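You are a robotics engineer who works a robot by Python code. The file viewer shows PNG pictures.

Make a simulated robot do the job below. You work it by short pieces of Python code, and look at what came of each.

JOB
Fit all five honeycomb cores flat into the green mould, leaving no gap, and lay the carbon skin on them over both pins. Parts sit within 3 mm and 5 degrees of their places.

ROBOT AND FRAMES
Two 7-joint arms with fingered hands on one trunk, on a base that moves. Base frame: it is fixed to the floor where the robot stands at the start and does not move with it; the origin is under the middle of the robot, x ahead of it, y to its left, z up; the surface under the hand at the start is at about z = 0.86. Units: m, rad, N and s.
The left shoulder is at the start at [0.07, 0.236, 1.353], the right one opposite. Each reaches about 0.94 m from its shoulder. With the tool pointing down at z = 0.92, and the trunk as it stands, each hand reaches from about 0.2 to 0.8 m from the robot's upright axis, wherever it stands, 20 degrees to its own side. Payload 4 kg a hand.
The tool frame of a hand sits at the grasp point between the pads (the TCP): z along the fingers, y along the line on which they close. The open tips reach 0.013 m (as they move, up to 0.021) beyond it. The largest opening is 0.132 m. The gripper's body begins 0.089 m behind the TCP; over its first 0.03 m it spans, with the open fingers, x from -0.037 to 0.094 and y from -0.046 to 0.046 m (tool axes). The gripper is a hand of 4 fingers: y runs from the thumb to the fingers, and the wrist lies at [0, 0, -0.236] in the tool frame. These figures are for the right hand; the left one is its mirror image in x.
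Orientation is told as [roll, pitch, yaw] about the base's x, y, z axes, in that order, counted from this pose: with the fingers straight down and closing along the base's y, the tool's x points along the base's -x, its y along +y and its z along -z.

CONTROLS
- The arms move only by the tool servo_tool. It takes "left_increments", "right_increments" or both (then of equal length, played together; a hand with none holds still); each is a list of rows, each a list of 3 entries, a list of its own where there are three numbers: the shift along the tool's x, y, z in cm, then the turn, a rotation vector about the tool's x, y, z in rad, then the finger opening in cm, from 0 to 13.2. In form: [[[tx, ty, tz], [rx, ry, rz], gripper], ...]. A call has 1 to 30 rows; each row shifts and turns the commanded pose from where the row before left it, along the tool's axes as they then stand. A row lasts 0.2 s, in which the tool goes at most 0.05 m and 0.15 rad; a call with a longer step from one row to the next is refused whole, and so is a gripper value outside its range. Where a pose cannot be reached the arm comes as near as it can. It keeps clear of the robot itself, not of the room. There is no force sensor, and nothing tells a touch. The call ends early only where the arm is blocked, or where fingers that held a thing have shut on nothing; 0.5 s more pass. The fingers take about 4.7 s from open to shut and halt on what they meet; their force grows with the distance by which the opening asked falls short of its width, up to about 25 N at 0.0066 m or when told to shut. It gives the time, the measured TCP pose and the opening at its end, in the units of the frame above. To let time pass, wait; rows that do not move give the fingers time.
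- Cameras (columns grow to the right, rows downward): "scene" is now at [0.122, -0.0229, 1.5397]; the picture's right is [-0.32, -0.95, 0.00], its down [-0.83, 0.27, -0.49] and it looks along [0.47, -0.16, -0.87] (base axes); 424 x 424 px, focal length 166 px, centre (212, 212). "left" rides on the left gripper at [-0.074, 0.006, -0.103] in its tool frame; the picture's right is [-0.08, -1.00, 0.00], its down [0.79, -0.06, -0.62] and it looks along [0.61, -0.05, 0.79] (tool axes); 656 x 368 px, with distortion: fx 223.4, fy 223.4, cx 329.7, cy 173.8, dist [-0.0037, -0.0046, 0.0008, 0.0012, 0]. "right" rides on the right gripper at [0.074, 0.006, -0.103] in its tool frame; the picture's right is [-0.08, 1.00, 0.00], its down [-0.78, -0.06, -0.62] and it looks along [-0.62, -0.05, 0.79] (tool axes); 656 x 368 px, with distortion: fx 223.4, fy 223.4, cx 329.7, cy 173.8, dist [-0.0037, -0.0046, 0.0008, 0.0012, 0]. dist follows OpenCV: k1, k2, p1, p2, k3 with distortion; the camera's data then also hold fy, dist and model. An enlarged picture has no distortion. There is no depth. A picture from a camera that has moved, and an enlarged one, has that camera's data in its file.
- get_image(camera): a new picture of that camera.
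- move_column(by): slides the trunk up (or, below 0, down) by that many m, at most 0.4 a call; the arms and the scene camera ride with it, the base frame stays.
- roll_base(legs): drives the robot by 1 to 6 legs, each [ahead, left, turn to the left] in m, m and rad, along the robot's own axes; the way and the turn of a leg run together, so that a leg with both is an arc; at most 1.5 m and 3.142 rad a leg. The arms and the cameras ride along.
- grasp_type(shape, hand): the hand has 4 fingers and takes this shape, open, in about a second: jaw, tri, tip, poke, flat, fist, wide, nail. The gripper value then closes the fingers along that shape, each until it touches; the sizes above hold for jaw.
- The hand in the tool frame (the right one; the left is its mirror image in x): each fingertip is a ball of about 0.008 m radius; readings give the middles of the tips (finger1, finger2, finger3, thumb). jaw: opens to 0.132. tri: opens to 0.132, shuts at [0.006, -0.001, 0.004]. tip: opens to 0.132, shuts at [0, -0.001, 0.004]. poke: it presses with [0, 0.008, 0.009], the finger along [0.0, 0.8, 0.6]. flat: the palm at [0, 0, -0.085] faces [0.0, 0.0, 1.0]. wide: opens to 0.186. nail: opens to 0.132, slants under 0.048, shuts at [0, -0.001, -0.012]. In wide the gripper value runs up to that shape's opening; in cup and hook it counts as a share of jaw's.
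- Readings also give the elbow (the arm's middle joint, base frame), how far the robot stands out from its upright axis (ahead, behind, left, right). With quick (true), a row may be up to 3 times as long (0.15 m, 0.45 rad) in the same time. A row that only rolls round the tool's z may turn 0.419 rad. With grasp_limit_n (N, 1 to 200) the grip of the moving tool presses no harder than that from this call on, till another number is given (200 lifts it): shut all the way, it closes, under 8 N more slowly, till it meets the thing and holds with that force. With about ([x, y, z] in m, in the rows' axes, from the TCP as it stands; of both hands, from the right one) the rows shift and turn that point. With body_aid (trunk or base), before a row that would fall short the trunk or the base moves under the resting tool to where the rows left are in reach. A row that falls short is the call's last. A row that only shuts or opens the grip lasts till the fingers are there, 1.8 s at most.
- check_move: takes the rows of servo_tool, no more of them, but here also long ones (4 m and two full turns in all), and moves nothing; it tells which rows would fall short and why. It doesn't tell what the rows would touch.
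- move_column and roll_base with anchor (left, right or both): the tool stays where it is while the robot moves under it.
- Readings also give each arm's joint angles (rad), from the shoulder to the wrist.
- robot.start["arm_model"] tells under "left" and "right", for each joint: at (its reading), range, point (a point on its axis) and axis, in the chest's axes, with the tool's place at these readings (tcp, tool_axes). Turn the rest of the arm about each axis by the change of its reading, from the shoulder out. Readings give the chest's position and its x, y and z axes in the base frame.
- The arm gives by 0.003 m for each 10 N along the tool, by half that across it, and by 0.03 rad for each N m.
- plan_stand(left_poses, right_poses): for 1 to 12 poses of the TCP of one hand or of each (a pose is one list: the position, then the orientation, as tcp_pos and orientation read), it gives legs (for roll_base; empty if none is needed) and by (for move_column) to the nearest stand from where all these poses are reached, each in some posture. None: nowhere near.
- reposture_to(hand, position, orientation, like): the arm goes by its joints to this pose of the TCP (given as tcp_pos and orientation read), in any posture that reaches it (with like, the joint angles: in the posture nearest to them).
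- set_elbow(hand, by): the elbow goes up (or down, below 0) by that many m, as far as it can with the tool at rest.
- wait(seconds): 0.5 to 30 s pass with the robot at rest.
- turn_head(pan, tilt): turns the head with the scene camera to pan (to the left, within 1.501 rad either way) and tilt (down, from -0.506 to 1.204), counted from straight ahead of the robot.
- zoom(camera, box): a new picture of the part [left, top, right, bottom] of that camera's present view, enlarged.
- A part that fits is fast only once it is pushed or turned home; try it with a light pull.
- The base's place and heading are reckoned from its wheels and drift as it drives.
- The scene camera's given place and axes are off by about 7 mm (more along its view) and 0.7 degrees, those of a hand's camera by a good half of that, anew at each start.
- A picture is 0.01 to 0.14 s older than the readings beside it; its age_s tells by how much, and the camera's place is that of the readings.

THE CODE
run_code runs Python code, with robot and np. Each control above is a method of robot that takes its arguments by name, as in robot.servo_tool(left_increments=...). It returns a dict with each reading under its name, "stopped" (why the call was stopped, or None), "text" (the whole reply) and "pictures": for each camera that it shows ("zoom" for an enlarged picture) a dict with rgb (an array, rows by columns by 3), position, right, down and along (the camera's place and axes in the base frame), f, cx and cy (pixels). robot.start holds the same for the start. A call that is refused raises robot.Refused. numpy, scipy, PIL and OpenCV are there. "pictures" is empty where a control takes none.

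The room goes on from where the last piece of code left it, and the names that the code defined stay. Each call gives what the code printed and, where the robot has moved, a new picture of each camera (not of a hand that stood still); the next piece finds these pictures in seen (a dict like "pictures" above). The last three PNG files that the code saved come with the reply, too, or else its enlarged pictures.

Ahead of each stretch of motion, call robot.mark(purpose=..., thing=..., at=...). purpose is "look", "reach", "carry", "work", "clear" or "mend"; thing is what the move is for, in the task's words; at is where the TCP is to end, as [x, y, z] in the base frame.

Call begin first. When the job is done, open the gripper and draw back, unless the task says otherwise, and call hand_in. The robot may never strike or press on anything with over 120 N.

Request:
begin()

```text
The code runs in /workdir/runs/start0.
time_s: 0.0
left_tcp_pos: [0.4038, 0.0805, 1.1011]
left_orientation: [-0.001, 0.003, 0.0]
left_grip_width: 0.1317
left_shape: jaw
left_fingertips: [[-0.0222, 0.0737, 0.0055], [0.0002, 0.0737, 0.005], [0.0234, 0.0741, 0.0049], [-0.0002, -0.0763, 0.0033]]
left_joint angles: [2.08, 0.422, -1.923, 2.196, -1.194, 0.297, -1.395]
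left_elbow: [0.363, 0.3514, 1.5037]
right_tcp_pos: [0.4955, -0.2531, 1.1102]
right_orientation: [0.0, 0.003, 0.002]
right_grip_width: 0.1318
right_shape: jaw
right_fingertips: [[0.0236, 0.0739, 0.0054], [-0.0009, 0.0742, 0.0044], [-0.0234, 0.0739, 0.0051], [-0.0001, -0.0752, 0.004]]
right_joint angles: [-0.723, 2.555, 0.588, 2.005, -0.909, 0.443, 1.223]
right_elbow: [0.2857, -0.4138, 1.562]
trunk travel left (down, up): [-0.833, 0.107]
robot x, y, heading: [0.0011, 0.0041, 0.0]
stands out: [0.546, 0.288, 0.422, 0.495]
chest position: [0.0046, -0.0011, 1.3537]
chest axes: [[1.0, 0.0, -0.0034], [0.0, 1.0, 0.0005], [0.0034, -0.0005, 1.0]]
head pan, tilt: [-0.321, 1.054]
at 0 s; pictures: scene, right, left
```

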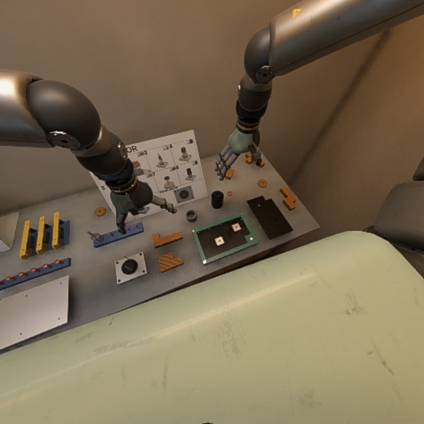

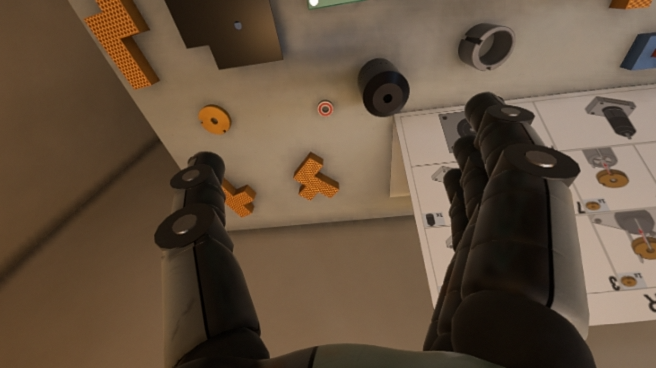

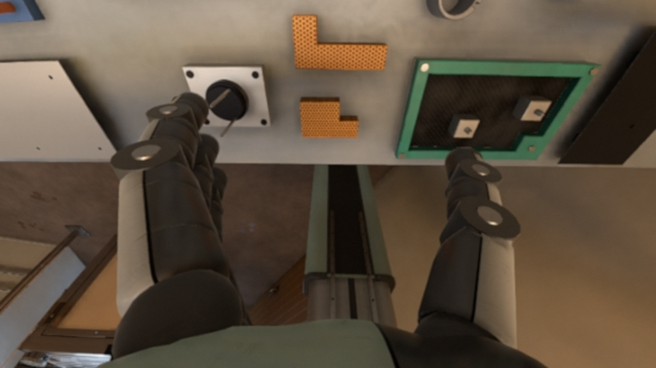

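```python
import numpy as np, json
from PIL import Image
print(robot.start.keys())
for k,v in robot.start['pictures'].items():
    print(k,{a:b for a,b in v.items() if a!='rgb'})
z=robot.zoom(camera='scene',box=[140,130,320,310])
print(z['text'])
print({a:b for a,b in z['pictures']['zoom'].items() if a!='rgb'}, z['pictures']['zoom']['rgb'].shape)
z2=robot.zoom(camera='scene',box=[188,200,268,280])
print(robot.start['arm_model'])
```

```text
dict_keys(['stopped', 'text', 'time_s', 'left_tcp_pos', 'left_orientation', 'left_grip_width', 'left_shape', 'left_fingertips', 'left_joint angles', 'left_elbow', 'right_tcp_pos', 'right_orientation', 'right_grip_width', 'right_shape', 'right_fingertips', 'right_joint angles', 'right_elbow', 'trunk travel left (down, up)', 'robot x, y, heading', 'stands out', 'chest position', 'chest axes', 'head pan, tilt', 'pictures', 'arm_model'])
scene {'position': array([ 0.122 , -0.0229,  1.5397]), 'right': array([-3.157e-01, -9.489e-01,  6.000e-04]), 'down': array([-0.8265,  0.2746, -0.4914]), 'along': array([ 0.4661, -0.1556, -0.8709]), 'f': 165.5, 'cx': 212.0, 'cy': 212.0, 'age_s': 0.03}
right {'position': array([ 0.4209, -0.2462,  1.2138]), 'right': array([7.77e-02, 9.97e-01, 6.00e-04]), 'down': array([ 0.7852, -0.0615,  0.6161]), 'along': array([ 0.6143, -0.0473, -0.7876]), 'f': 223.4, 'cx': 329.7, 'cy': 173.8, 'fy': 223.4, 'dist': array([-0.0037, -0.0046,  0.0008,  0.0012,  0.    ]), 'model': 'radial', 'age_s': 0.049}
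left {'position': array([0.4759, 0.0838, 1.2057]), 'right': array([ 7.73e-02, -9.97e-01, -8.00e-04]), 'down': array([-0.7849, -0.0614,  0.6166]), 'along': array([-0.6147, -0.0471, -0.7874]), 'f': 223.4, 'cx': 329.7, 'cy': 173.8, 'fy': 223.4, 'dist': array([-0.0037, -0.0046,  0.0008,  0.0012,  0.    ]), 'model': 'radial', 'age_s': 0.046}
2.36 times; it has an f, cx and cy of its own
{'position': array([ 0.122 , -0.0229,  1.5397]), 'right': array([-3.157e-01, -9.489e-01,  6.000e-04]), 'down': array([-0.8265,  0.2746, -0.4914]), 'along': array([ 0.4661, -0.1556, -0.8709]), 'f': 389.9, 'cx': 169.6, 'cy': 193.2, 'age_s': 0.03} (424, 424, 3)
{'left': {'at': [2.08043, 0.42289, -1.92335, 2.19615, -1.19363, 0.29618, -1.39365], 'range': [[-1.15192, 2.96706], [-0.40143, 2.56563], [-2.56563, 2.56563], [0.03491, 2.51327], [-1.46608, 1.46608], [-2.00713, 2.00713], [-3.00197, 3.00197]], 'point': [[0.0653, 0.163, 0.0004], [0.0653, 0.2362, 0.0004], [0.1481, 0.279, 0.047], [0.3572, 0.352, 0.1523], [0.3711, 0.085, 0.063], [0.3941, 0.0809, -0.012], [0.3944, 0.0809, -0.067]], 'axis': [[0.0, -1.0, 0.0005], [-0.4909, 0.0004, 0.8712], [-0.7945, -0.4107, -0.4474], [0.3371, 0.3145, -0.8874], [-0.9398, 0.1681, -0.2975], [0.1758, 0.9844, 0.0007], [-0.0059, 0.0004, 1.0]], 'slides': [False, False, False, False, False, False, False], 'tcp': [0.3955, 0.0808, -0.2483], 'tool_axes': [[-1.0, -0.0004, -0.0059], [-0.0004, 1.0, -0.0004], [0.0059, -0.0004, -1.0]]}, 'right': {'at': [-0.72309, 2.55481, 0.5873, 2.00469, -0.90897, 0.44419, 1.2226], 'range': [[-1.15192, 2.96706], [-0.40143, 2.56563], [-2.56563, 2.56563], [0.03491, 2.51327], [-1.46608, 1.46608], [-2.00713, 2.00713], [-3.00197, 3.00197]], 'point': [[0.0653, -0.1616, 0.0006], [0.0653, -0.2348, 0.0006], [0.1225, -0.2925, 0.0659], [0.282, -0.4125, 0.2083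], [0.4545, -0.2398, 0.0673], [0.4866, -0.2513, -0.0034], [0.4869, -0.2513, -0.0584]], 'axis': [[0.0, -1.0, 0.0005], [-0.752, 0.0003, 0.6591], [0.5489, -0.5533, 0.6266], [-0.113, 0.6936, 0.7115], [0.8462, -0.3081, 0.4348], [0.3414, 0.9399, 0.0017], [0.0059, -0.0003, -1.0]], 'slides': [False, False, False, False, False, False, False], 'tcp': [0.488, -0.2514, -0.2398], 'tool_axes': [[-1.0, 0.0003, -0.0059], [0.0003, 1.0, -0.0003], [0.0059, -0.0003, -1.0]]}}
at 0 s; pictures: 002_zoom.png, 003_zoom.png
```

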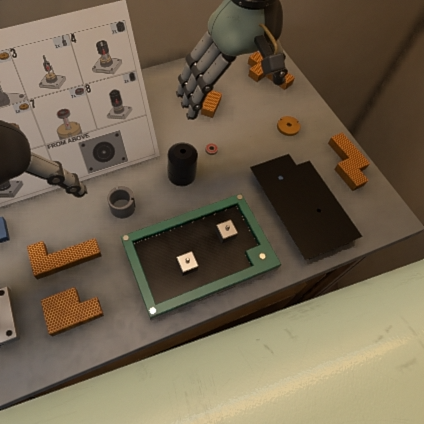

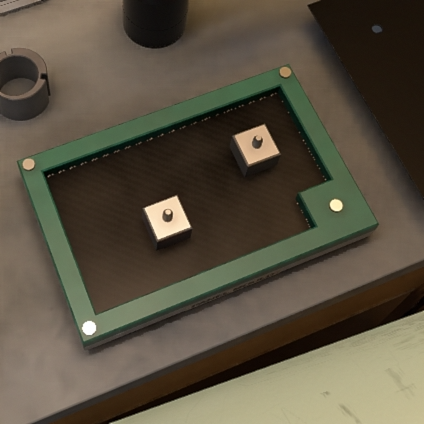

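```python
import cv2
def proj(p,P):
    P=np.asarray(P,float); d=P-p['position']
    x=d@p['right'];y=d@p['down'];z=d@p['along']
    x=x/z;y=y/z
    if 'dist' in p and p.get('dist') is not None:
        k1,k2,p1,p2,k3=p['dist']; r2=x*x+y*y
        s=1+k1*r2+k2*r2*r2+k3*r2**3
        x,y=x*s+2*p1*x*y+p2*(r2+2*x*x), y*s+p1*(r2+2*y*y)+2*p2*x*y
    return np.stack([p['f']*x+p['cx'],p.get('fy',p['f'])*y+p['cy']],-1)
def ray(p,u,v):
    x=(u-p['cx'])/p['f'];y=(v-p['cy'])/p.get('fy',p['f'])
    if p.get('dist') is not None:
        K=np.array([[p['f'],0,p['cx']],[0,p.get('fy',p['f']),p['cy']],[0,0,1]])
        x,y=cv2.undistortPoints(np.array([[[u,v]]],float),K,np.array(p['dist'],float))[0,0]
    d=p['right']*x+p['down']*y+p['along']; return d/np.linalg.norm(d)
def hit(p,u,v,z):
    d=ray(p,u,v); return p['position']+d*(z-p['position'][2])/d[2]
def tri(obs):
    A=np.zeros((3,3));b=np.zeros(3)
    for p,u,v in obs:
        d=ray(p,u,v);M=np.eye(3)-np.outer(d,d);A+=M;b+=M@p['position']
    X=np.linalg.solve(A,b)
    return X,[np.round(proj(p,X)-[u,v],1) for p,u,v in obs]
def zoom_at(cam,P,half,base=None):
    b=base or robot.get_image(camera=cam)['pictures'][cam]
    u,v=proj(b,P); H,W=b['rgb'].shape[:2]
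    hw=half; hh=half
    l=int(round(np.clip(u-hw,0,W-2*hw)));t=int(round(np.clip(v-hh,0,H-2*hh)))
    return robot.zoom(camera=cam,box=[l,t,l+2*hw,t+2*hh])['pictures']['zoom']
def ortho(ps,xr,yr,z,res=0.0004):
    # picture: up = +x, right = -y
    xs=np.arange(xr[1],xr[0],-res);ys=np.arange(yr[1],yr[0],-res)
    X,Y=np.meshgrid(xs,ys,indexing='ij');P=np.stack([X,Y,np.full_like(X,z)],-1)
    out=np.zeros(X.shape+(3,),np.uint8)
    if isinstance(ps,dict): ps=[ps]
    for p in ps:
        uv=proj(p,P).astype(np.float32);H,W=p['rgb'].shape[:2]
        m=(uv[...,0]>=0)&(uv[...,0]<=W-1)&(uv[...,1]>=0)&(uv[...,1]<=H-1)&((P-p['position'])@p['along']>0)
        im=cv2.remap(np.ascontiguousarray(p['rgb']),uv[...,0]-.5*PIXOFF,uv[...,1]-.5*PIXOFF,cv2.INTER_CUBIC)
        out[m]=im[m]
    return out
PIXOFF=1
def grid(im,xr,yr,res=0.0004,step=0.02):
    im=im.copy();ov=im.copy()
    for x in np.arange(np.ceil(xr[0]/step)*step,xr[1],step):
        r=int(round((xr[1]-x)/res));cv2.line(ov,(0,r),(im.shape[1],r),(0,255,255),1)
    for y in np.arange(np.ceil(yr[0]/step)*step,yr[1],step):
        c=int(round((yr[1]-y)/res));cv2.line(ov,(c,0),(c,im.shape[0]),(0,255,255),1)
    im=cv2.addWeighted(im,.75,ov,.25,0)
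    for x in np.arange(np.ceil(xr[0]/step)*step,xr[1],step):
        r=int(round((xr[1]-x)/res));cv2.putText(im,'%.2f'%x,(0,r),0,.35,(255,255,0))
    for y in np.arange(np.ceil(yr[0]/step)*step,yr[1],step):
        c=int(round((yr[1]-y)/res));cv2.putText(im,'%.2f'%y,(c-12,10),0,.35,(255,255,0))
    return im
def save(im,n): Image.fromarray(im).save(n)
def gam(im,g=0.6): return (255*(im/255.)**g).astype(np.uint8)
S0=robot.start['pictures']['scene'];R0=robot.start['pictures']['right'];L0=robot.start['pictures']['left']
tiles=[]
for l in (120,180,240):
    for t in (130,180,230):
        tiles.append(robot.zoom(camera='scene',box=[l,t,l+70,t+70])['pictures']['zoom'])
xr=(0.22,0.70);yr=(-0.50,0.2)
save(grid(gam(ortho(tiles,xr,yr,0.875,0.0006),.7),xr,yr,0.0006,0.05),'o.png')
```

```text
at 0 s; pictures: o.png
```

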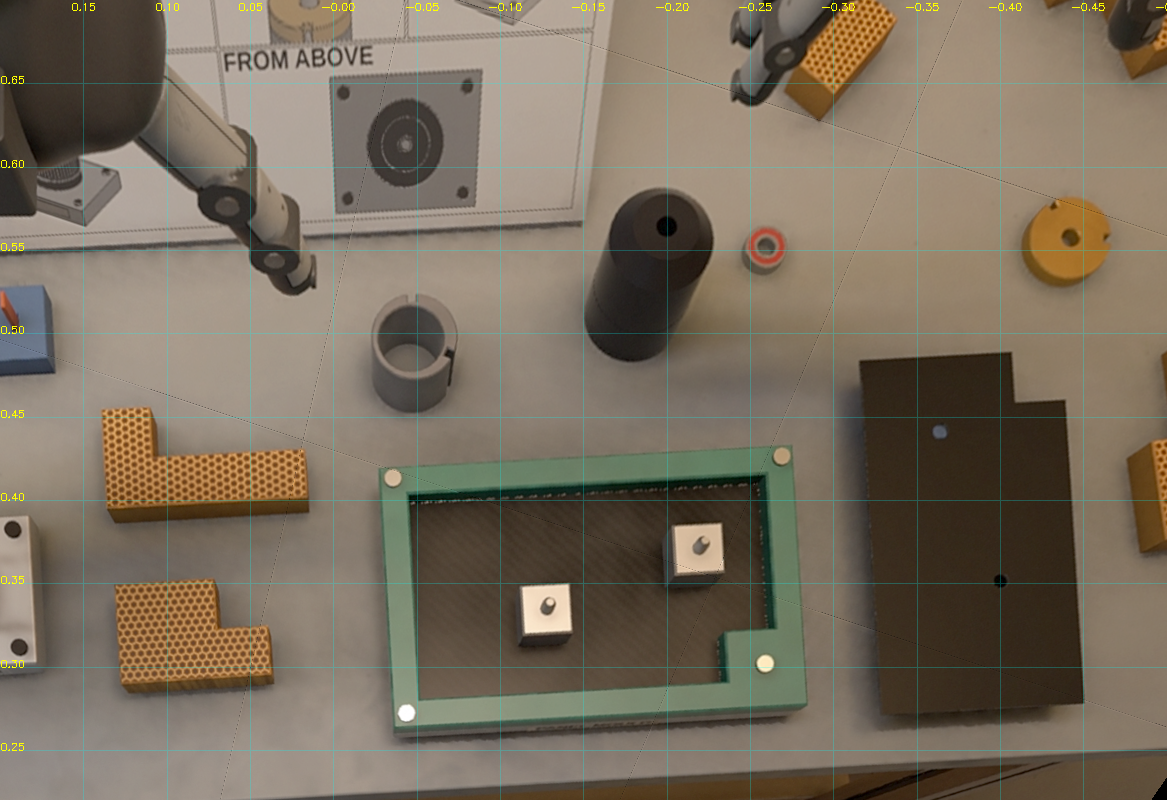

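```python
def zoomb(cam,box): return robot.zoom(camera=cam,box=[int(b) for b in box])['pictures']['zoom']
r1=zoomb('right',[200,120,380,240]); r2=zoomb('right',[70,0,300,130]); s3=zoomb('scene',[240,175,310,245])
print(r1['rgb'].shape, r1['f'])
save(r1['rgb'],'a.png');save(r2['rgb'],'b.png');save(gam(cv2.resize(s3['rgb'],None,fx=2,fy=2,interpolation=cv2.INTER_CUBIC)),'c.png')
```

```text
(373, 656, 3) 691.8
at 0 s; pictures: a.png, b.png, c.png
```

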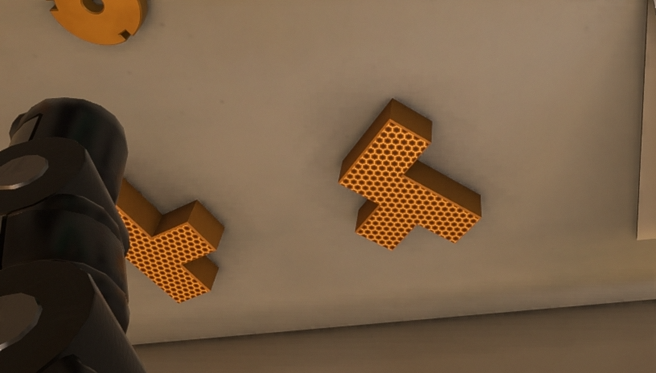

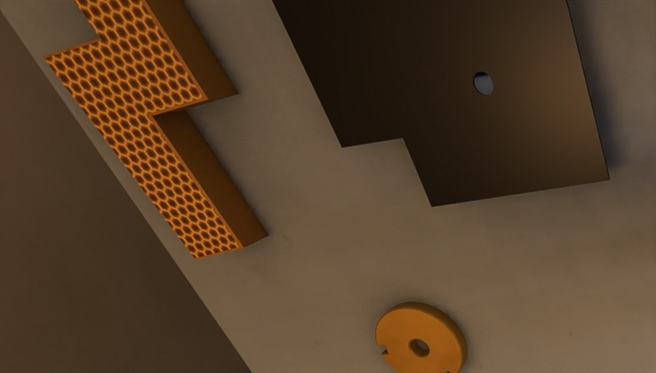

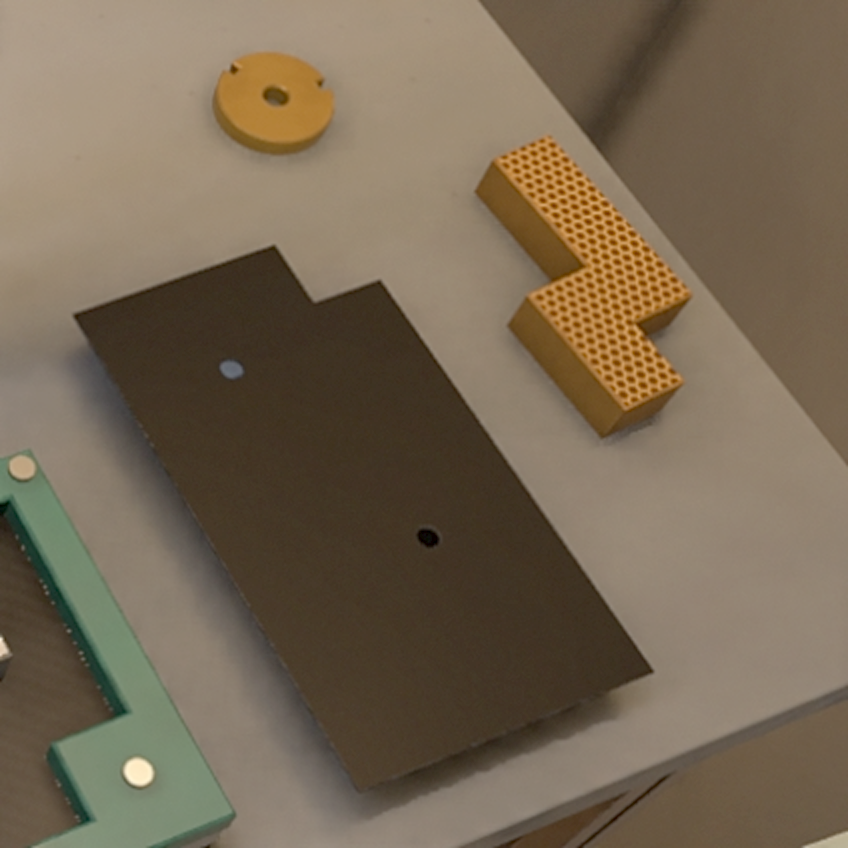

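```python
r3=zoomb('right',[60,0,420,240])
xr=(0.35,0.85);yr=(-0.62,-0.12)
save(grid(gam(ortho([R0,r3,r2,r1],xr,yr,0.88,0.0005),.7),xr,yr,0.0005,0.05),'a.png')
l1=zoomb('left',[390,40,656,190]); l2=zoomb('left',[220,0,470,150])
save(gam(cv2.resize(l1['rgb'],None,fx=2,fy=2,interpolation=cv2.INTER_CUBIC)),'b.png')
save(gam(cv2.resize(l2['rgb'],None,fx=2,fy=2,interpolation=cv2.INTER_CUBIC)),'c.png')
```

```text
at 0 s; pictures: a.png, b.png, c.png
```

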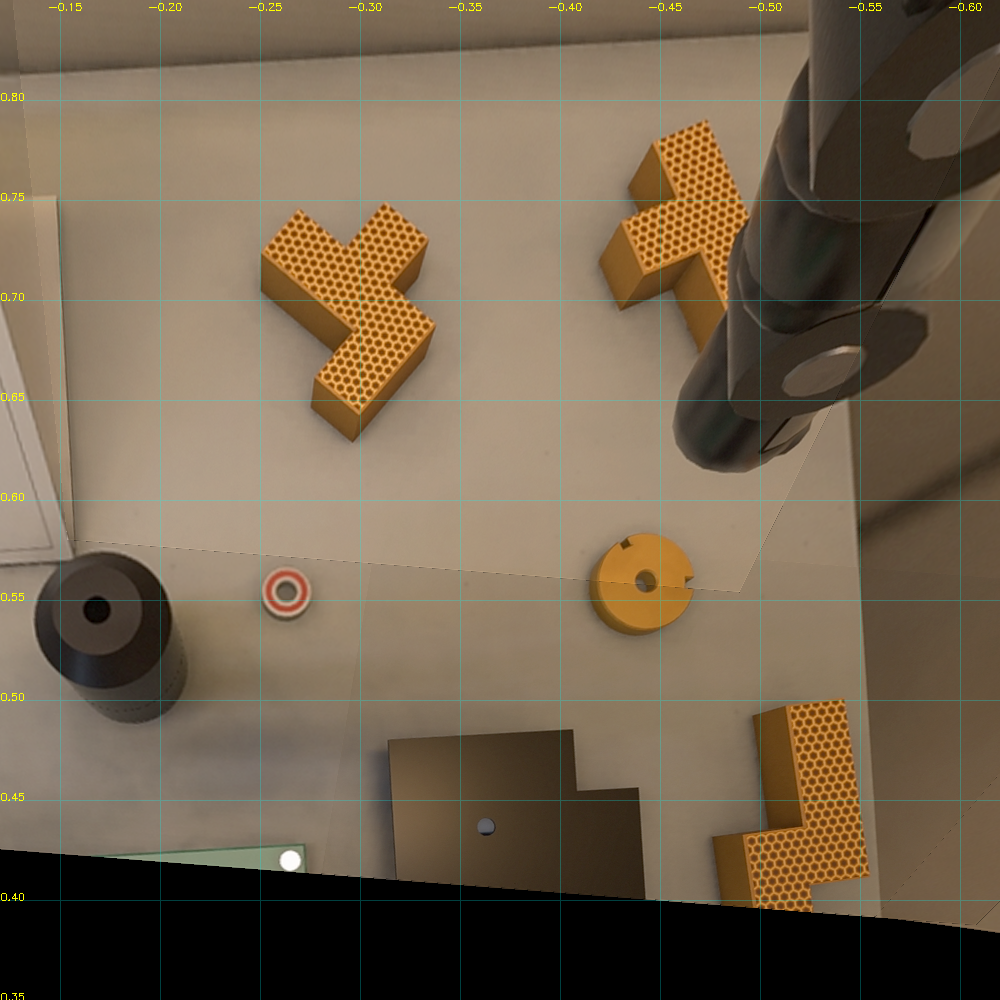

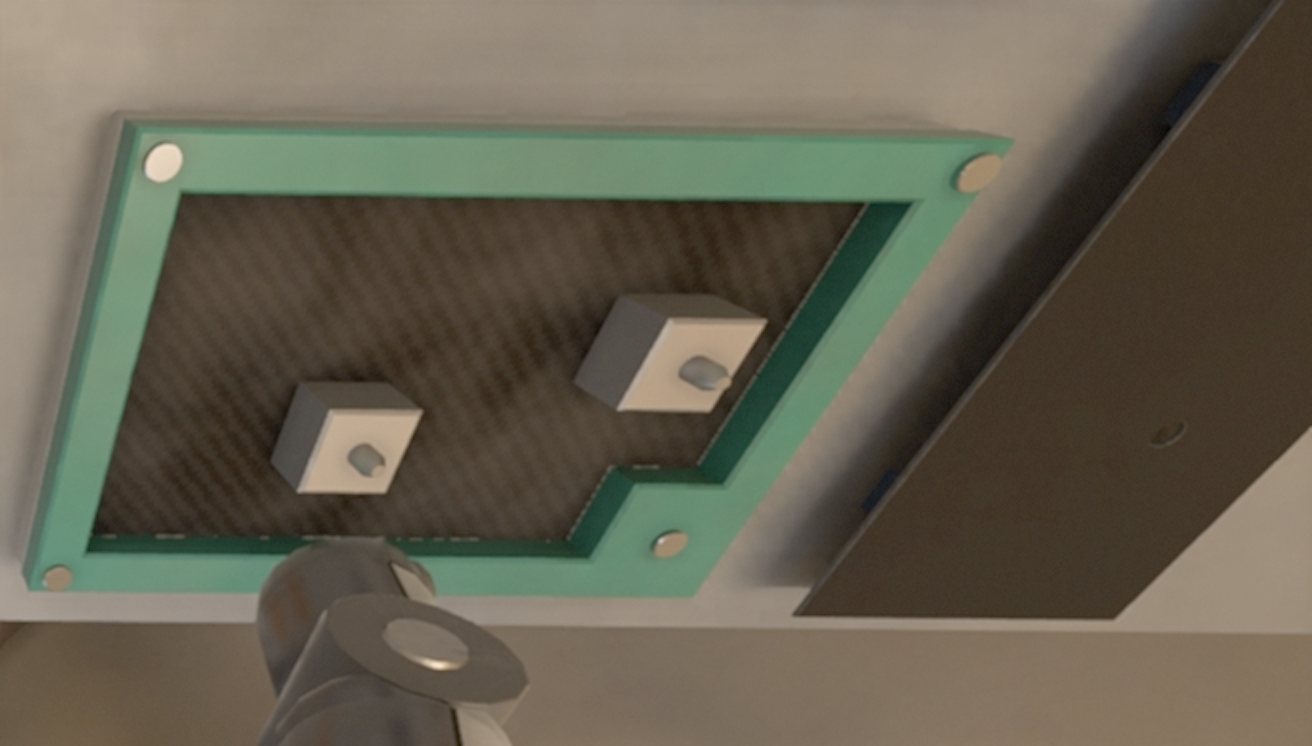

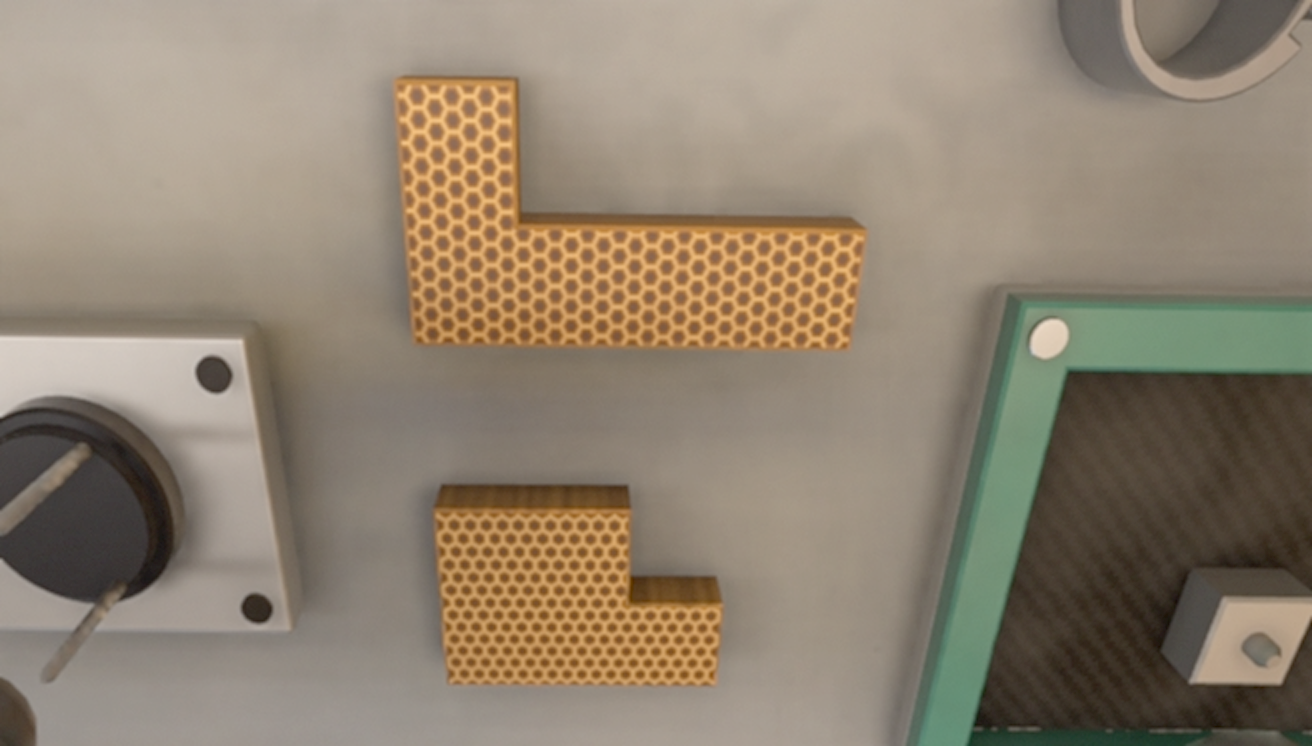

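```python
shapes={'L':["X...","XXXX"],'P':["XX.","XXX"],'N':[".X",".X","XX","X."],'F':[".X.","XXX","..X"],'Y':[".X","XX",".X",".X"]}
def cells(s): return [(r,c) for r,l in enumerate(s) for c,ch in enumerate(l) if ch=='X']
def norm(cs):
    r0=min(r for r,c in cs);c0=min(c for r,c in cs);return tuple(sorted((r-r0,c-c0) for r,c in cs))
def oris(s,flip):
    o={}
    for f in ([0,1] if flip else [0]):
        cs=[(r,-c if f else c) for r,c in cells(s)]
        for k in range(4):
            o.setdefault(norm(cs),(f,k)); cs=[(-c,r) for r,c in cs]  # ccw
    return o
free={(r,c) for r in range(4) for c in range(7)}-{(2,2),(1,5),(3,6)}
def solve(free,left,flip,acc):
    if not left: yield acc;return
    t=min(free)
    for n in left:
        for o,fk in oris(shapes[n],flip).items():
            d=(t[0]-o[0][0],t[1]-o[0][1]);cs={(r+d[0],c+d[1]) for r,c in o}
            if cs<=free: yield from solve(free-cs,[m for m in left if m!=n],flip,acc+[(n,fk,cs)])
for s in solve(free,list(shapes),True,[]):
    g=[['#']*7 for _ in range(4)]
    for n,fk,cs in s:
        for r,c in cs:g[r][c]=n
    print([(n,fk) for n,fk,cs in s]);print('\n'.join(''.join(l) for l in g))
s4=zoomb('scene',[215,125,285,195])
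save(gam(cv2.resize(s4['rgb'],None,fx=2,fy=2,interpolation=cv2.INTER_CUBIC)),'c.png')
```

```text
[('N', (0, 1)), ('L', (0, 2)), ('P', (0, 3)), ('F', (0, 2)), ('Y', (0, 3))]
NNNLLLL
PPNNF#L
PP#YFFF
PYYYYF#
at 0 s; pictures: c.png
```

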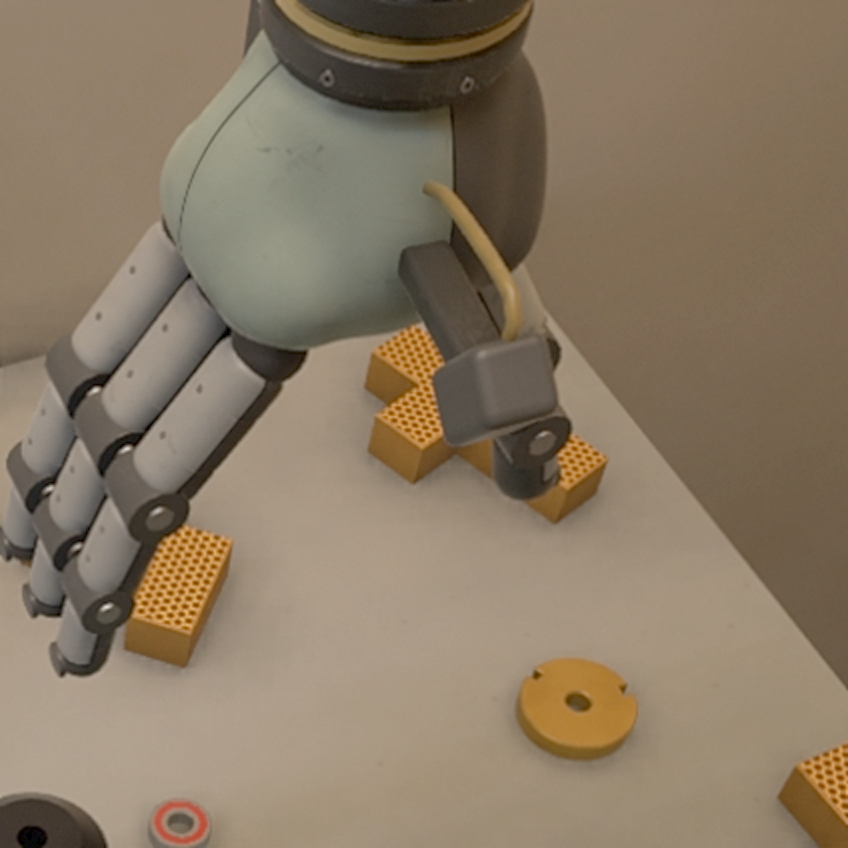

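```python
import time
def mosaic(cam,box,scale):
    # returns a pinhole picture of the box at the given scale
    W,H=(424,424) if cam=='scene' else (656,368)
    f0,cx0,cy0=(165.5,212,212) if cam=='scene' else (223.4,329.7,173.8)
    l,t,r,b=[int(round(x)) for x in box];l=max(l,0);t=max(t,0);r=min(r,W);b=min(b,H)
    tw=int(np.ceil(W/scale));th=int(np.ceil(H/scale))
    def starts(a,b,w,M):
        n=max(1,int(np.ceil((b-a-4)/(w-4))))
        if n==1: return [int(np.clip((a+b-w)//2,0,M-w))]
        return [int(round(x)) for x in np.linspace(a,b-w,n)]
    out=np.zeros((int((b-t)*scale),int((r-l)*scale),3),np.float32);wt=np.zeros(out.shape[:2],np.float32)
    f=f0*scale;cx=(cx0-l)*scale;cy=(cy0-t)*scale
    for x in starts(l,r,tw,W):
        for y in starts(t,b,th,H):
            p=zoomb(cam,[x,y,x+tw,y+th]);s=f/p['f']
            M=np.array([[s,0,(0.5-p['cx'])*s+cx-.5],[0,s,(0.5-p['cy'])*s+cy-.5]])
            h,w=p['rgb'].shape[:2]
            wm=np.minimum.outer(np.minimum(np.arange(h),np.arange(h)[::-1]),np.minimum(np.arange(w),np.arange(w)[::-1])).clip(0,20).astype(np.float32)
            a=cv2.warpAffine(p['rgb'].astype(np.float32),M,out.shape[1::-1],flags=cv2.INTER_CUBIC,borderMode=cv2.BORDER_REPLICATE)
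            m=cv2.warpAffine(wm,M,out.shape[1::-1]);out+=a*m[...,None];wt+=m
    out=(out/np.maximum(wt,1e-6)[...,None]).clip(0,255).astype(np.uint8)
    return dict(rgb=out,position=p['position'],right=p['right'],down=p['down'],along=p['along'],f=f,cx=cx,cy=cy,cam=cam)
t0=time.time()
MS0=mosaic('scene',[140,140,310,285],6)
ML0=mosaic('left',[270,0,656,180],4)
MR0=mosaic('right',[70,0,530,230],3)
print(time.time()-t0)
save(gam(MS0['rgb'],.7),'a.png');save(gam(ML0['rgb'],.7),'b.png');save(gam(MR0['rgb'],.7),'c.png')
```

```text
9.555846929550171
at 0 s; pictures: a.png, b.png, c.png
```

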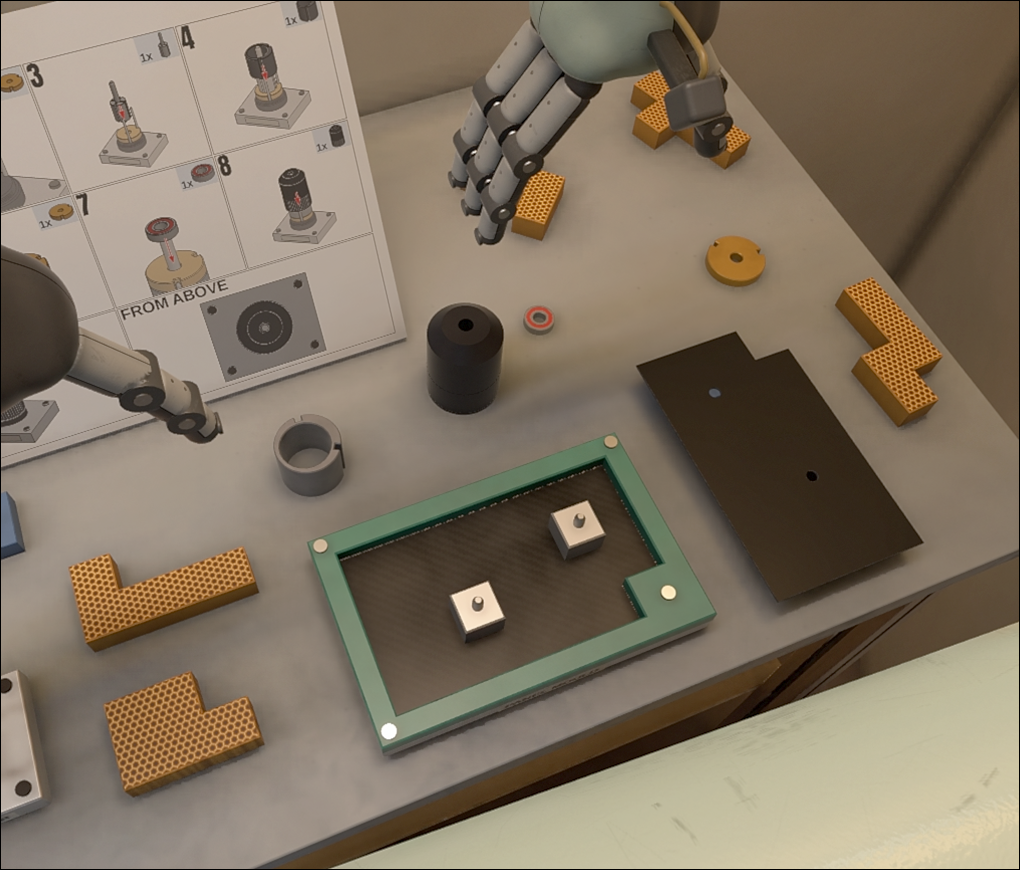

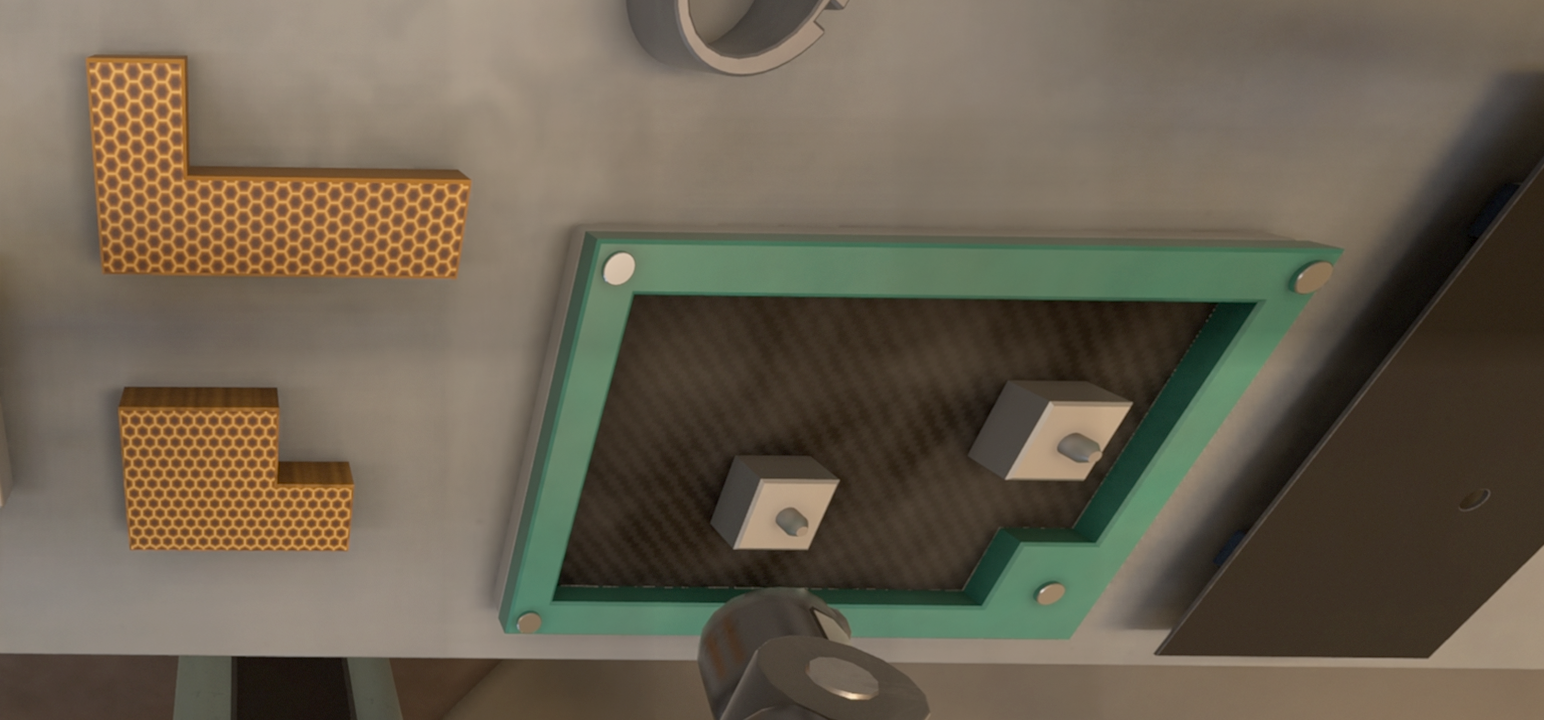

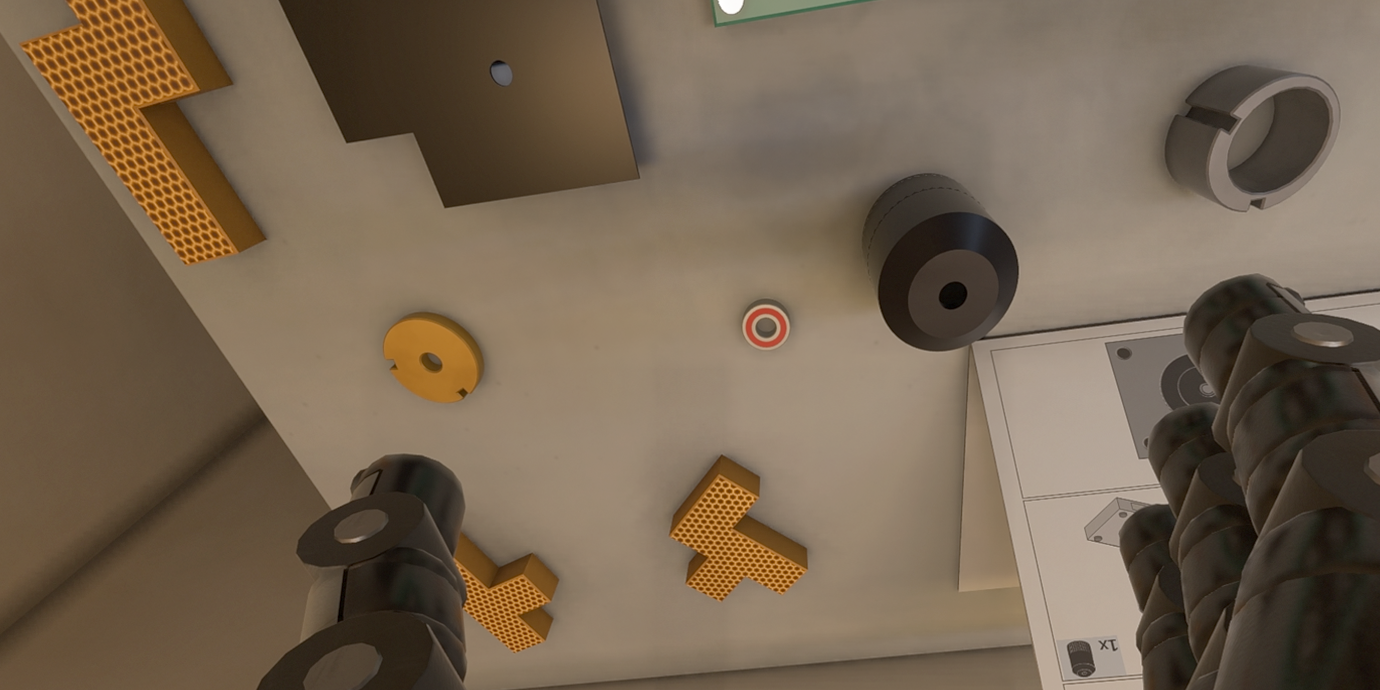

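```python
from scipy.spatial.transform import Rotation as Rot
from scipy.optimize import least_squares
from scipy import ndimage as ndi
np.set_printoptions(precision=4,suppress=True,linewidth=160)
POLY={'N':[(0,0),(3,0),(3,1),(4,1),(4,2),(2,2),(2,1),(0,1)],'L':[(3,0),(7,0),(7,2),(6,2),(6,1),(3,1)],
'P':[(0,1),(2,1),(2,3),(1,3),(1,4),(0,4)],'F':[(4,1),(5,1),(5,2),(7,2),(7,3),(6,3),(6,4),(5,4),(5,3),(4,3)],
'Y':[(1,3),(3,3),(3,2),(4,2),(4,3),(5,3),(5,4),(1,4)],'S':[(0,0),(7,0),(7,3),(6,3),(6,4),(0,4)],'M':[(0,0),(7,0),(7,3),(6,3),(6,4),(0,4)],
'O':[(0,0),(7,0),(7,4),(0,4)],'B1':[(2,2),(3,2),(3,3),(2,3)],'B2':[(5,1),(6,1),(6,2),(5,2)]}
ORG={'N':(1.5,.5),'L':(4.5,.5),'P':(1,2),'F':(5.5,2.5),'Y':(3.5,3),'S':(3.5,2),'M':(3.5,2),'O':(3.5,2),'B1':(3.5,2),'B2':(3.5,2)}
def Rz(a): c,s=np.cos(a),np.sin(a);return np.array([[c,-s,0],[s,c,0],[0,0,1.]])
_LP={}
for n,pl in POLY.items():
    V=np.array([[ORG[n][1]-j,ORG[n][0]-i] for i,j in pl],float)
    d=np.roll(V,-1,0)-V;d/=np.linalg.norm(d,axis=1)[:,None];nin=np.stack([d[:,1],-d[:,0]],1)
    _LP[n]=(V,nin+np.roll(nin,1,0))
def lpoly(n,q):
    e={'M':-q['eM'],'O':-q['eO'],'B1':q['eB'],'B2':q['eB'],'S':q['eS']}.get(n,q['e'])
    return _LP[n][0]*q['s']+_LP[n][1]*e
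def verts(n,q,top):
    o='M' if n in('M','O','B1','B2') else n
    if n in 'NLPFY': z=q['zt']+(q['h'] if top else 0)
    elif n=='S': z=q['zS']-(0 if top else .002)
    elif n in('M','O'): z=q['zf']+(q['hw'] if top else 0)
    else: z=q['zf']+(q['hb'] if top else 0)
    V=lpoly(n,q);V=np.c_[V,np.zeros(len(V))]
    return V@Rz(q[o+'t']).T+[q[o+'x'],q[o+'y'],z]
def corr(p,q,cam=None):
    cam=cam or p['cam'];A=np.stack([p['right'],p['down'],p['along']],1)
    U,_,Vt=np.linalg.svd(A);A=U@Vt
    d=np.array([q[cam+str(i)] for i in range(6)])
    B=A@Rot.from_rotvec(d[3:]).as_matrix()
    return dict(p,position=p['position']+A@d[:3],right=B[:,0],down=B[:,1],along=B[:,2])
q=dict(s=.03,e=.0007,eM=.0005,eO=.017,eB=.0005,eS=.0007,zt=.86,h=.022,zS=.88,zf=.866,hw=.016,hb=.022,
 Mx=.352,My=-.155,Mt=.05,Lx=.41,Ly=.06,Lt=np.pi+.05,Px=.32,Py=.1,Pt=1.62,Nx=.45,Ny=-.53,Nt=-1.45,Fx=.71,Fy=-.29,Ft=2.4,Yx=.73,Yy=-.46,Yt=1.95,Sx=.38,Sy=-.38,St=1.62)
for c in('scene','left','right'):
    for i in range(6):q[c+str(i)]=0.
pts=[]
def add(p,n,top,d):
    for k,uv in d.items(): pts.append((p,n,top,POLY[n].index(k),np.array(uv,float)))
add(MS0,'M',1,dict(zip(POLY['M'],[(337,554),(606,457),(664,564),(626,578),(643,617),(396,716)])))
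add(MS0,'O',1,dict(zip(POLY['O'],[(307,542),(616,432),(716,614),(383,746)])))
add(MS0,'B1',1,dict(zip(POLY['B1'],[(450,595),(489,581),(504,618),(465,633)])))
add(MS0,'B2',1,dict(zip(POLY['B2'],[(552,514),(589,501),(605,535),(569,549)])))
add(MS0,'L',1,{(7,0):(86,641),(3,0):(254,579),(3,1):(243,546),(6,1):(124,589),(6,2):(110,554),(7,2):(69,568)});add(MS0,'L',0,{(7,0):(95,651),(3,0):(258,590)})
add(MS0,'P',1,dict(zip(POLY['P'],[(125,790),(104,704),(191,672),(205,711),(247,697),(260,737)])));add(MS0,'P',0,{(0,1):(133,796),(0,4):(263,743)})
add(MS0,'N',1,dict(zip(POLY['N'],[(872,278),(942,356),(916,373),(938,400),(909,415),(862,357),(890,341),(845,290)])));add(MS0,'N',0,{(4,2):(899,427),(2,2):(852,371),(0,1):(836,304)})
add(MS0,'S',1,{(7,0):(637,366),(7,3):(736,332),(6,3):(755,359),(6,4):(789,349),(0,4):(923,543),(0,0):(779,601)})
add(MS0,'F',1,{(4,1):(546,224),(4,3):(565,177),(5,1):(514,217)});add(MS0,'F',0,{(4,1):(542,240),(5,1):(512,232)})
add(MS0,'Y',1,{(1,4):(750,137),(1,3):(728,153),(3,2):(659,133)});add(MS0,'Y',0,{(1,3):(724,168),(3,2):(655,149)})
add(ML0,'M',1,dict(zip(POLY['M'],[(633,293),(1262,303),(1097,544),(1021,543),(983,606),(552,601)])));add(ML0,'M',0,{(7,3):(1073,528),(6,3):(1001,528),(6,4):(963,590)})
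add(ML0,'O',1,dict(zip(POLY['O'],[(597,237),(1343,248),(1071,638),(505,633)])))
add(ML0,'B1',1,dict(zip(POLY['B1'],[(762,480),(839,480),(808,549),(734,549)])));add(ML0,'B1',0,{(2,2):(736,456),(3,2):(809,457),(2,3):(711,524)})
add(ML0,'B2',1,dict(zip(POLY['B2'],[(1050,402),(1132,403),(1085,480),(1007,479)])));add(ML0,'B2',0,{(5,1):(1009,381),(6,1):(1087,382),(5,2):(969,456)})
add(ML0,'L',1,{(7,0):(103,274),(3,0):(457,277),(3,1):(470,180),(6,1):(187,177),(6,2):(184,60),(7,2):(87,59)});add(ML0,'L',0,{(3,1):(461,171)})
add(ML0,'P',1,dict(zip(POLY['P'],[(130,550),(120,408),(278,408),(278,485),(353,485),(349,551)])));add(ML0,'P',0,{(2,1):(124,388),(2,3):(277,389),(1,4):(349,463)})
add(ML0,'S',1,{(0,0):(1157,654),(0,4):(1430,657)})
add(MR0,'S',1,{(7,0):(639,178),(7,3):(445,207),(6,3):(413,133),(6,4):(346,142)})
add(MR0,'N',1,{(0,0):(186,265),(3,0):(22,45),(3,1):(79,27),(2,2):(199,91),(2,1):(138,108),(0,1):(239,253)});add(MR0,'N',0,{(0,1):(266,239),(2,2):(233,83)})
add(MR0,'O',1,{(7,0):(715,24)})
add(MR0,'F',1,dict(zip(POLY['F'],[(720,473),(758,497),(734,529),(807,569),(783,594),(745,575),(722,601),(686,581),(708,555),(670,533)])));add(MR0,'F',0,{(4,1):(722,455),(5,1):(759,477),(7,2):(806,548)})
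add(MR0,'Y',1,{(5,3):(545,640),(5,4):(515,653),(4,3):(521,614),(4,2):(552,599),(3,2):(524,574),(3,3):(492,588)});add(MR0,'Y',0,{(3,2):(533,553),(4,2):(558,579),(5,3):(552,619)})
SIG={'scene':[.004,.004,.007,.007,.007,.007],'left':[.0025,.0025,.004,.004,.004,.004],'right':[.0025,.0025,.004,.004,.004,.004]}
def prior(q): return [q[c+str(i)]/SIG[c][i] for c in SIG for i in range(6)]
keys=list(q)
def res(x):
    qq=dict(zip(keys,x));cp={id(p):corr(p,qq) for p in (MS0,ML0,MR0)}
    return np.r_[np.concatenate([proj(cp[id(p)],verts(n,qq,top)[k])-uv for p,n,top,k,uv in pts]),prior(qq)]
sol=least_squares(res,[q[k] for k in keys],loss='soft_l1',f_scale=2,x_scale=.001)
q=dict(zip(keys,sol.x));sd=np.sqrt(np.diag(np.linalg.inv(sol.jac.T@sol.jac)))
print('rms',np.sqrt(np.mean(sol.fun**2)),np.abs(sol.fun).max())
print('; '.join('%s %.4f±%.4f'%(k,q[k],s) for k,s in zip(keys,sd)))
cS,cL,cR=[corr(p,q) for p in (MS0,ML0,MR0)]
print('cyl',tri([(cS,466,325),(cR,953,295)]))
print('pin1',tri([(cS,478,600),(cL,802,529)]),'pin2',tri([(cS,581,517),(cL,1096,456)]))
print('hole',tri([(cS,714.5,393),(cR,501,73)]),tri([(cS,811.5,476),(cL,1474,499)]))
```

```text
rms 1.0031488249284113 5.030807675701681
s 0.0297±0.0003; e 0.0007±0.0001; eM 0.0006±0.0002; eO 0.0166±0.0002; eB 0.0007±0.0001; eS 0.0001±0.0002; zt 0.8655±0.0043; h 0.0204±0.0004; zS 0.8898±0.0042; zf 0.8786±0.0042; hw 0.0118±0.0003; hb 0.0217±0.0004; Mx 0.3505±0.0023; My -0.1577±0.0020; Mt 0.0590±0.0032; Lx 0.4154±0.0022; Ly 0.0535±0.0024; Lt 3.2032±0.0035; Px 0.3246±0.0024; Py 0.0905±0.0026; Pt 1.6382±0.0041; Nx 0.4607±0.0027; Ny -0.5293±0.0048; Nt -1.4294±0.0046; Fx 0.7057±0.0039; Fy -0.2949±0.0029; Ft 2.4398±0.0055; Yx 0.7383±0.0043; Yy -0.4606±0.0043; Yt 1.9704±0.0078; Sx 0.3840±0.0024; Sy -0.3796±0.0035; St 1.6309±0.0036; scene0 0.0018±0.0023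; scene1 -0.0021±0.0025; scene2 0.0071±0.0048; scene3 0.0068±0.0024; scene4 0.0010±0.0025; scene5 -0.0051±0.0027; left0 -0.0025±0.0025; left1 0.0027±0.0025; left2 0.0018±0.0023; left3 -0.0000±0.0022; left4 -0.0042±0.0022; left5 0.0049±0.0026; right0 -0.0010±0.0023; right1 0.0010±0.0020; right2 0.0044±0.0026; right3 -0.0087±0.0029; right4 -0.0012±0.0029; right5 -0.0034±0.0030
cyl (array([ 0.5257, -0.1858,  0.9437]), [array([-0.1, -0.1]), array([-0.2, -0.3])])
pin1 (array([ 0.3343, -0.1291,  0.912 ]), [array([ 0.1, -0.2]), array([-0.4,  0.1])]) pin2 (array([ 0.3688, -0.2165,  0.9126]), [array([ 0.2, -0.3]), array([-1. ,  0.3])])
hole (array([ 0.4426, -0.361 ,  0.8896]), [array([ 0.3, -0. ]), array([0.6, 0.2])]) (array([ 0.3551, -0.3955,  0.8905]), [array([-0.2,  0.6]), array([ 1.9, -0.4])])
at 0 s; pictures: none, as the robot has not moved
```

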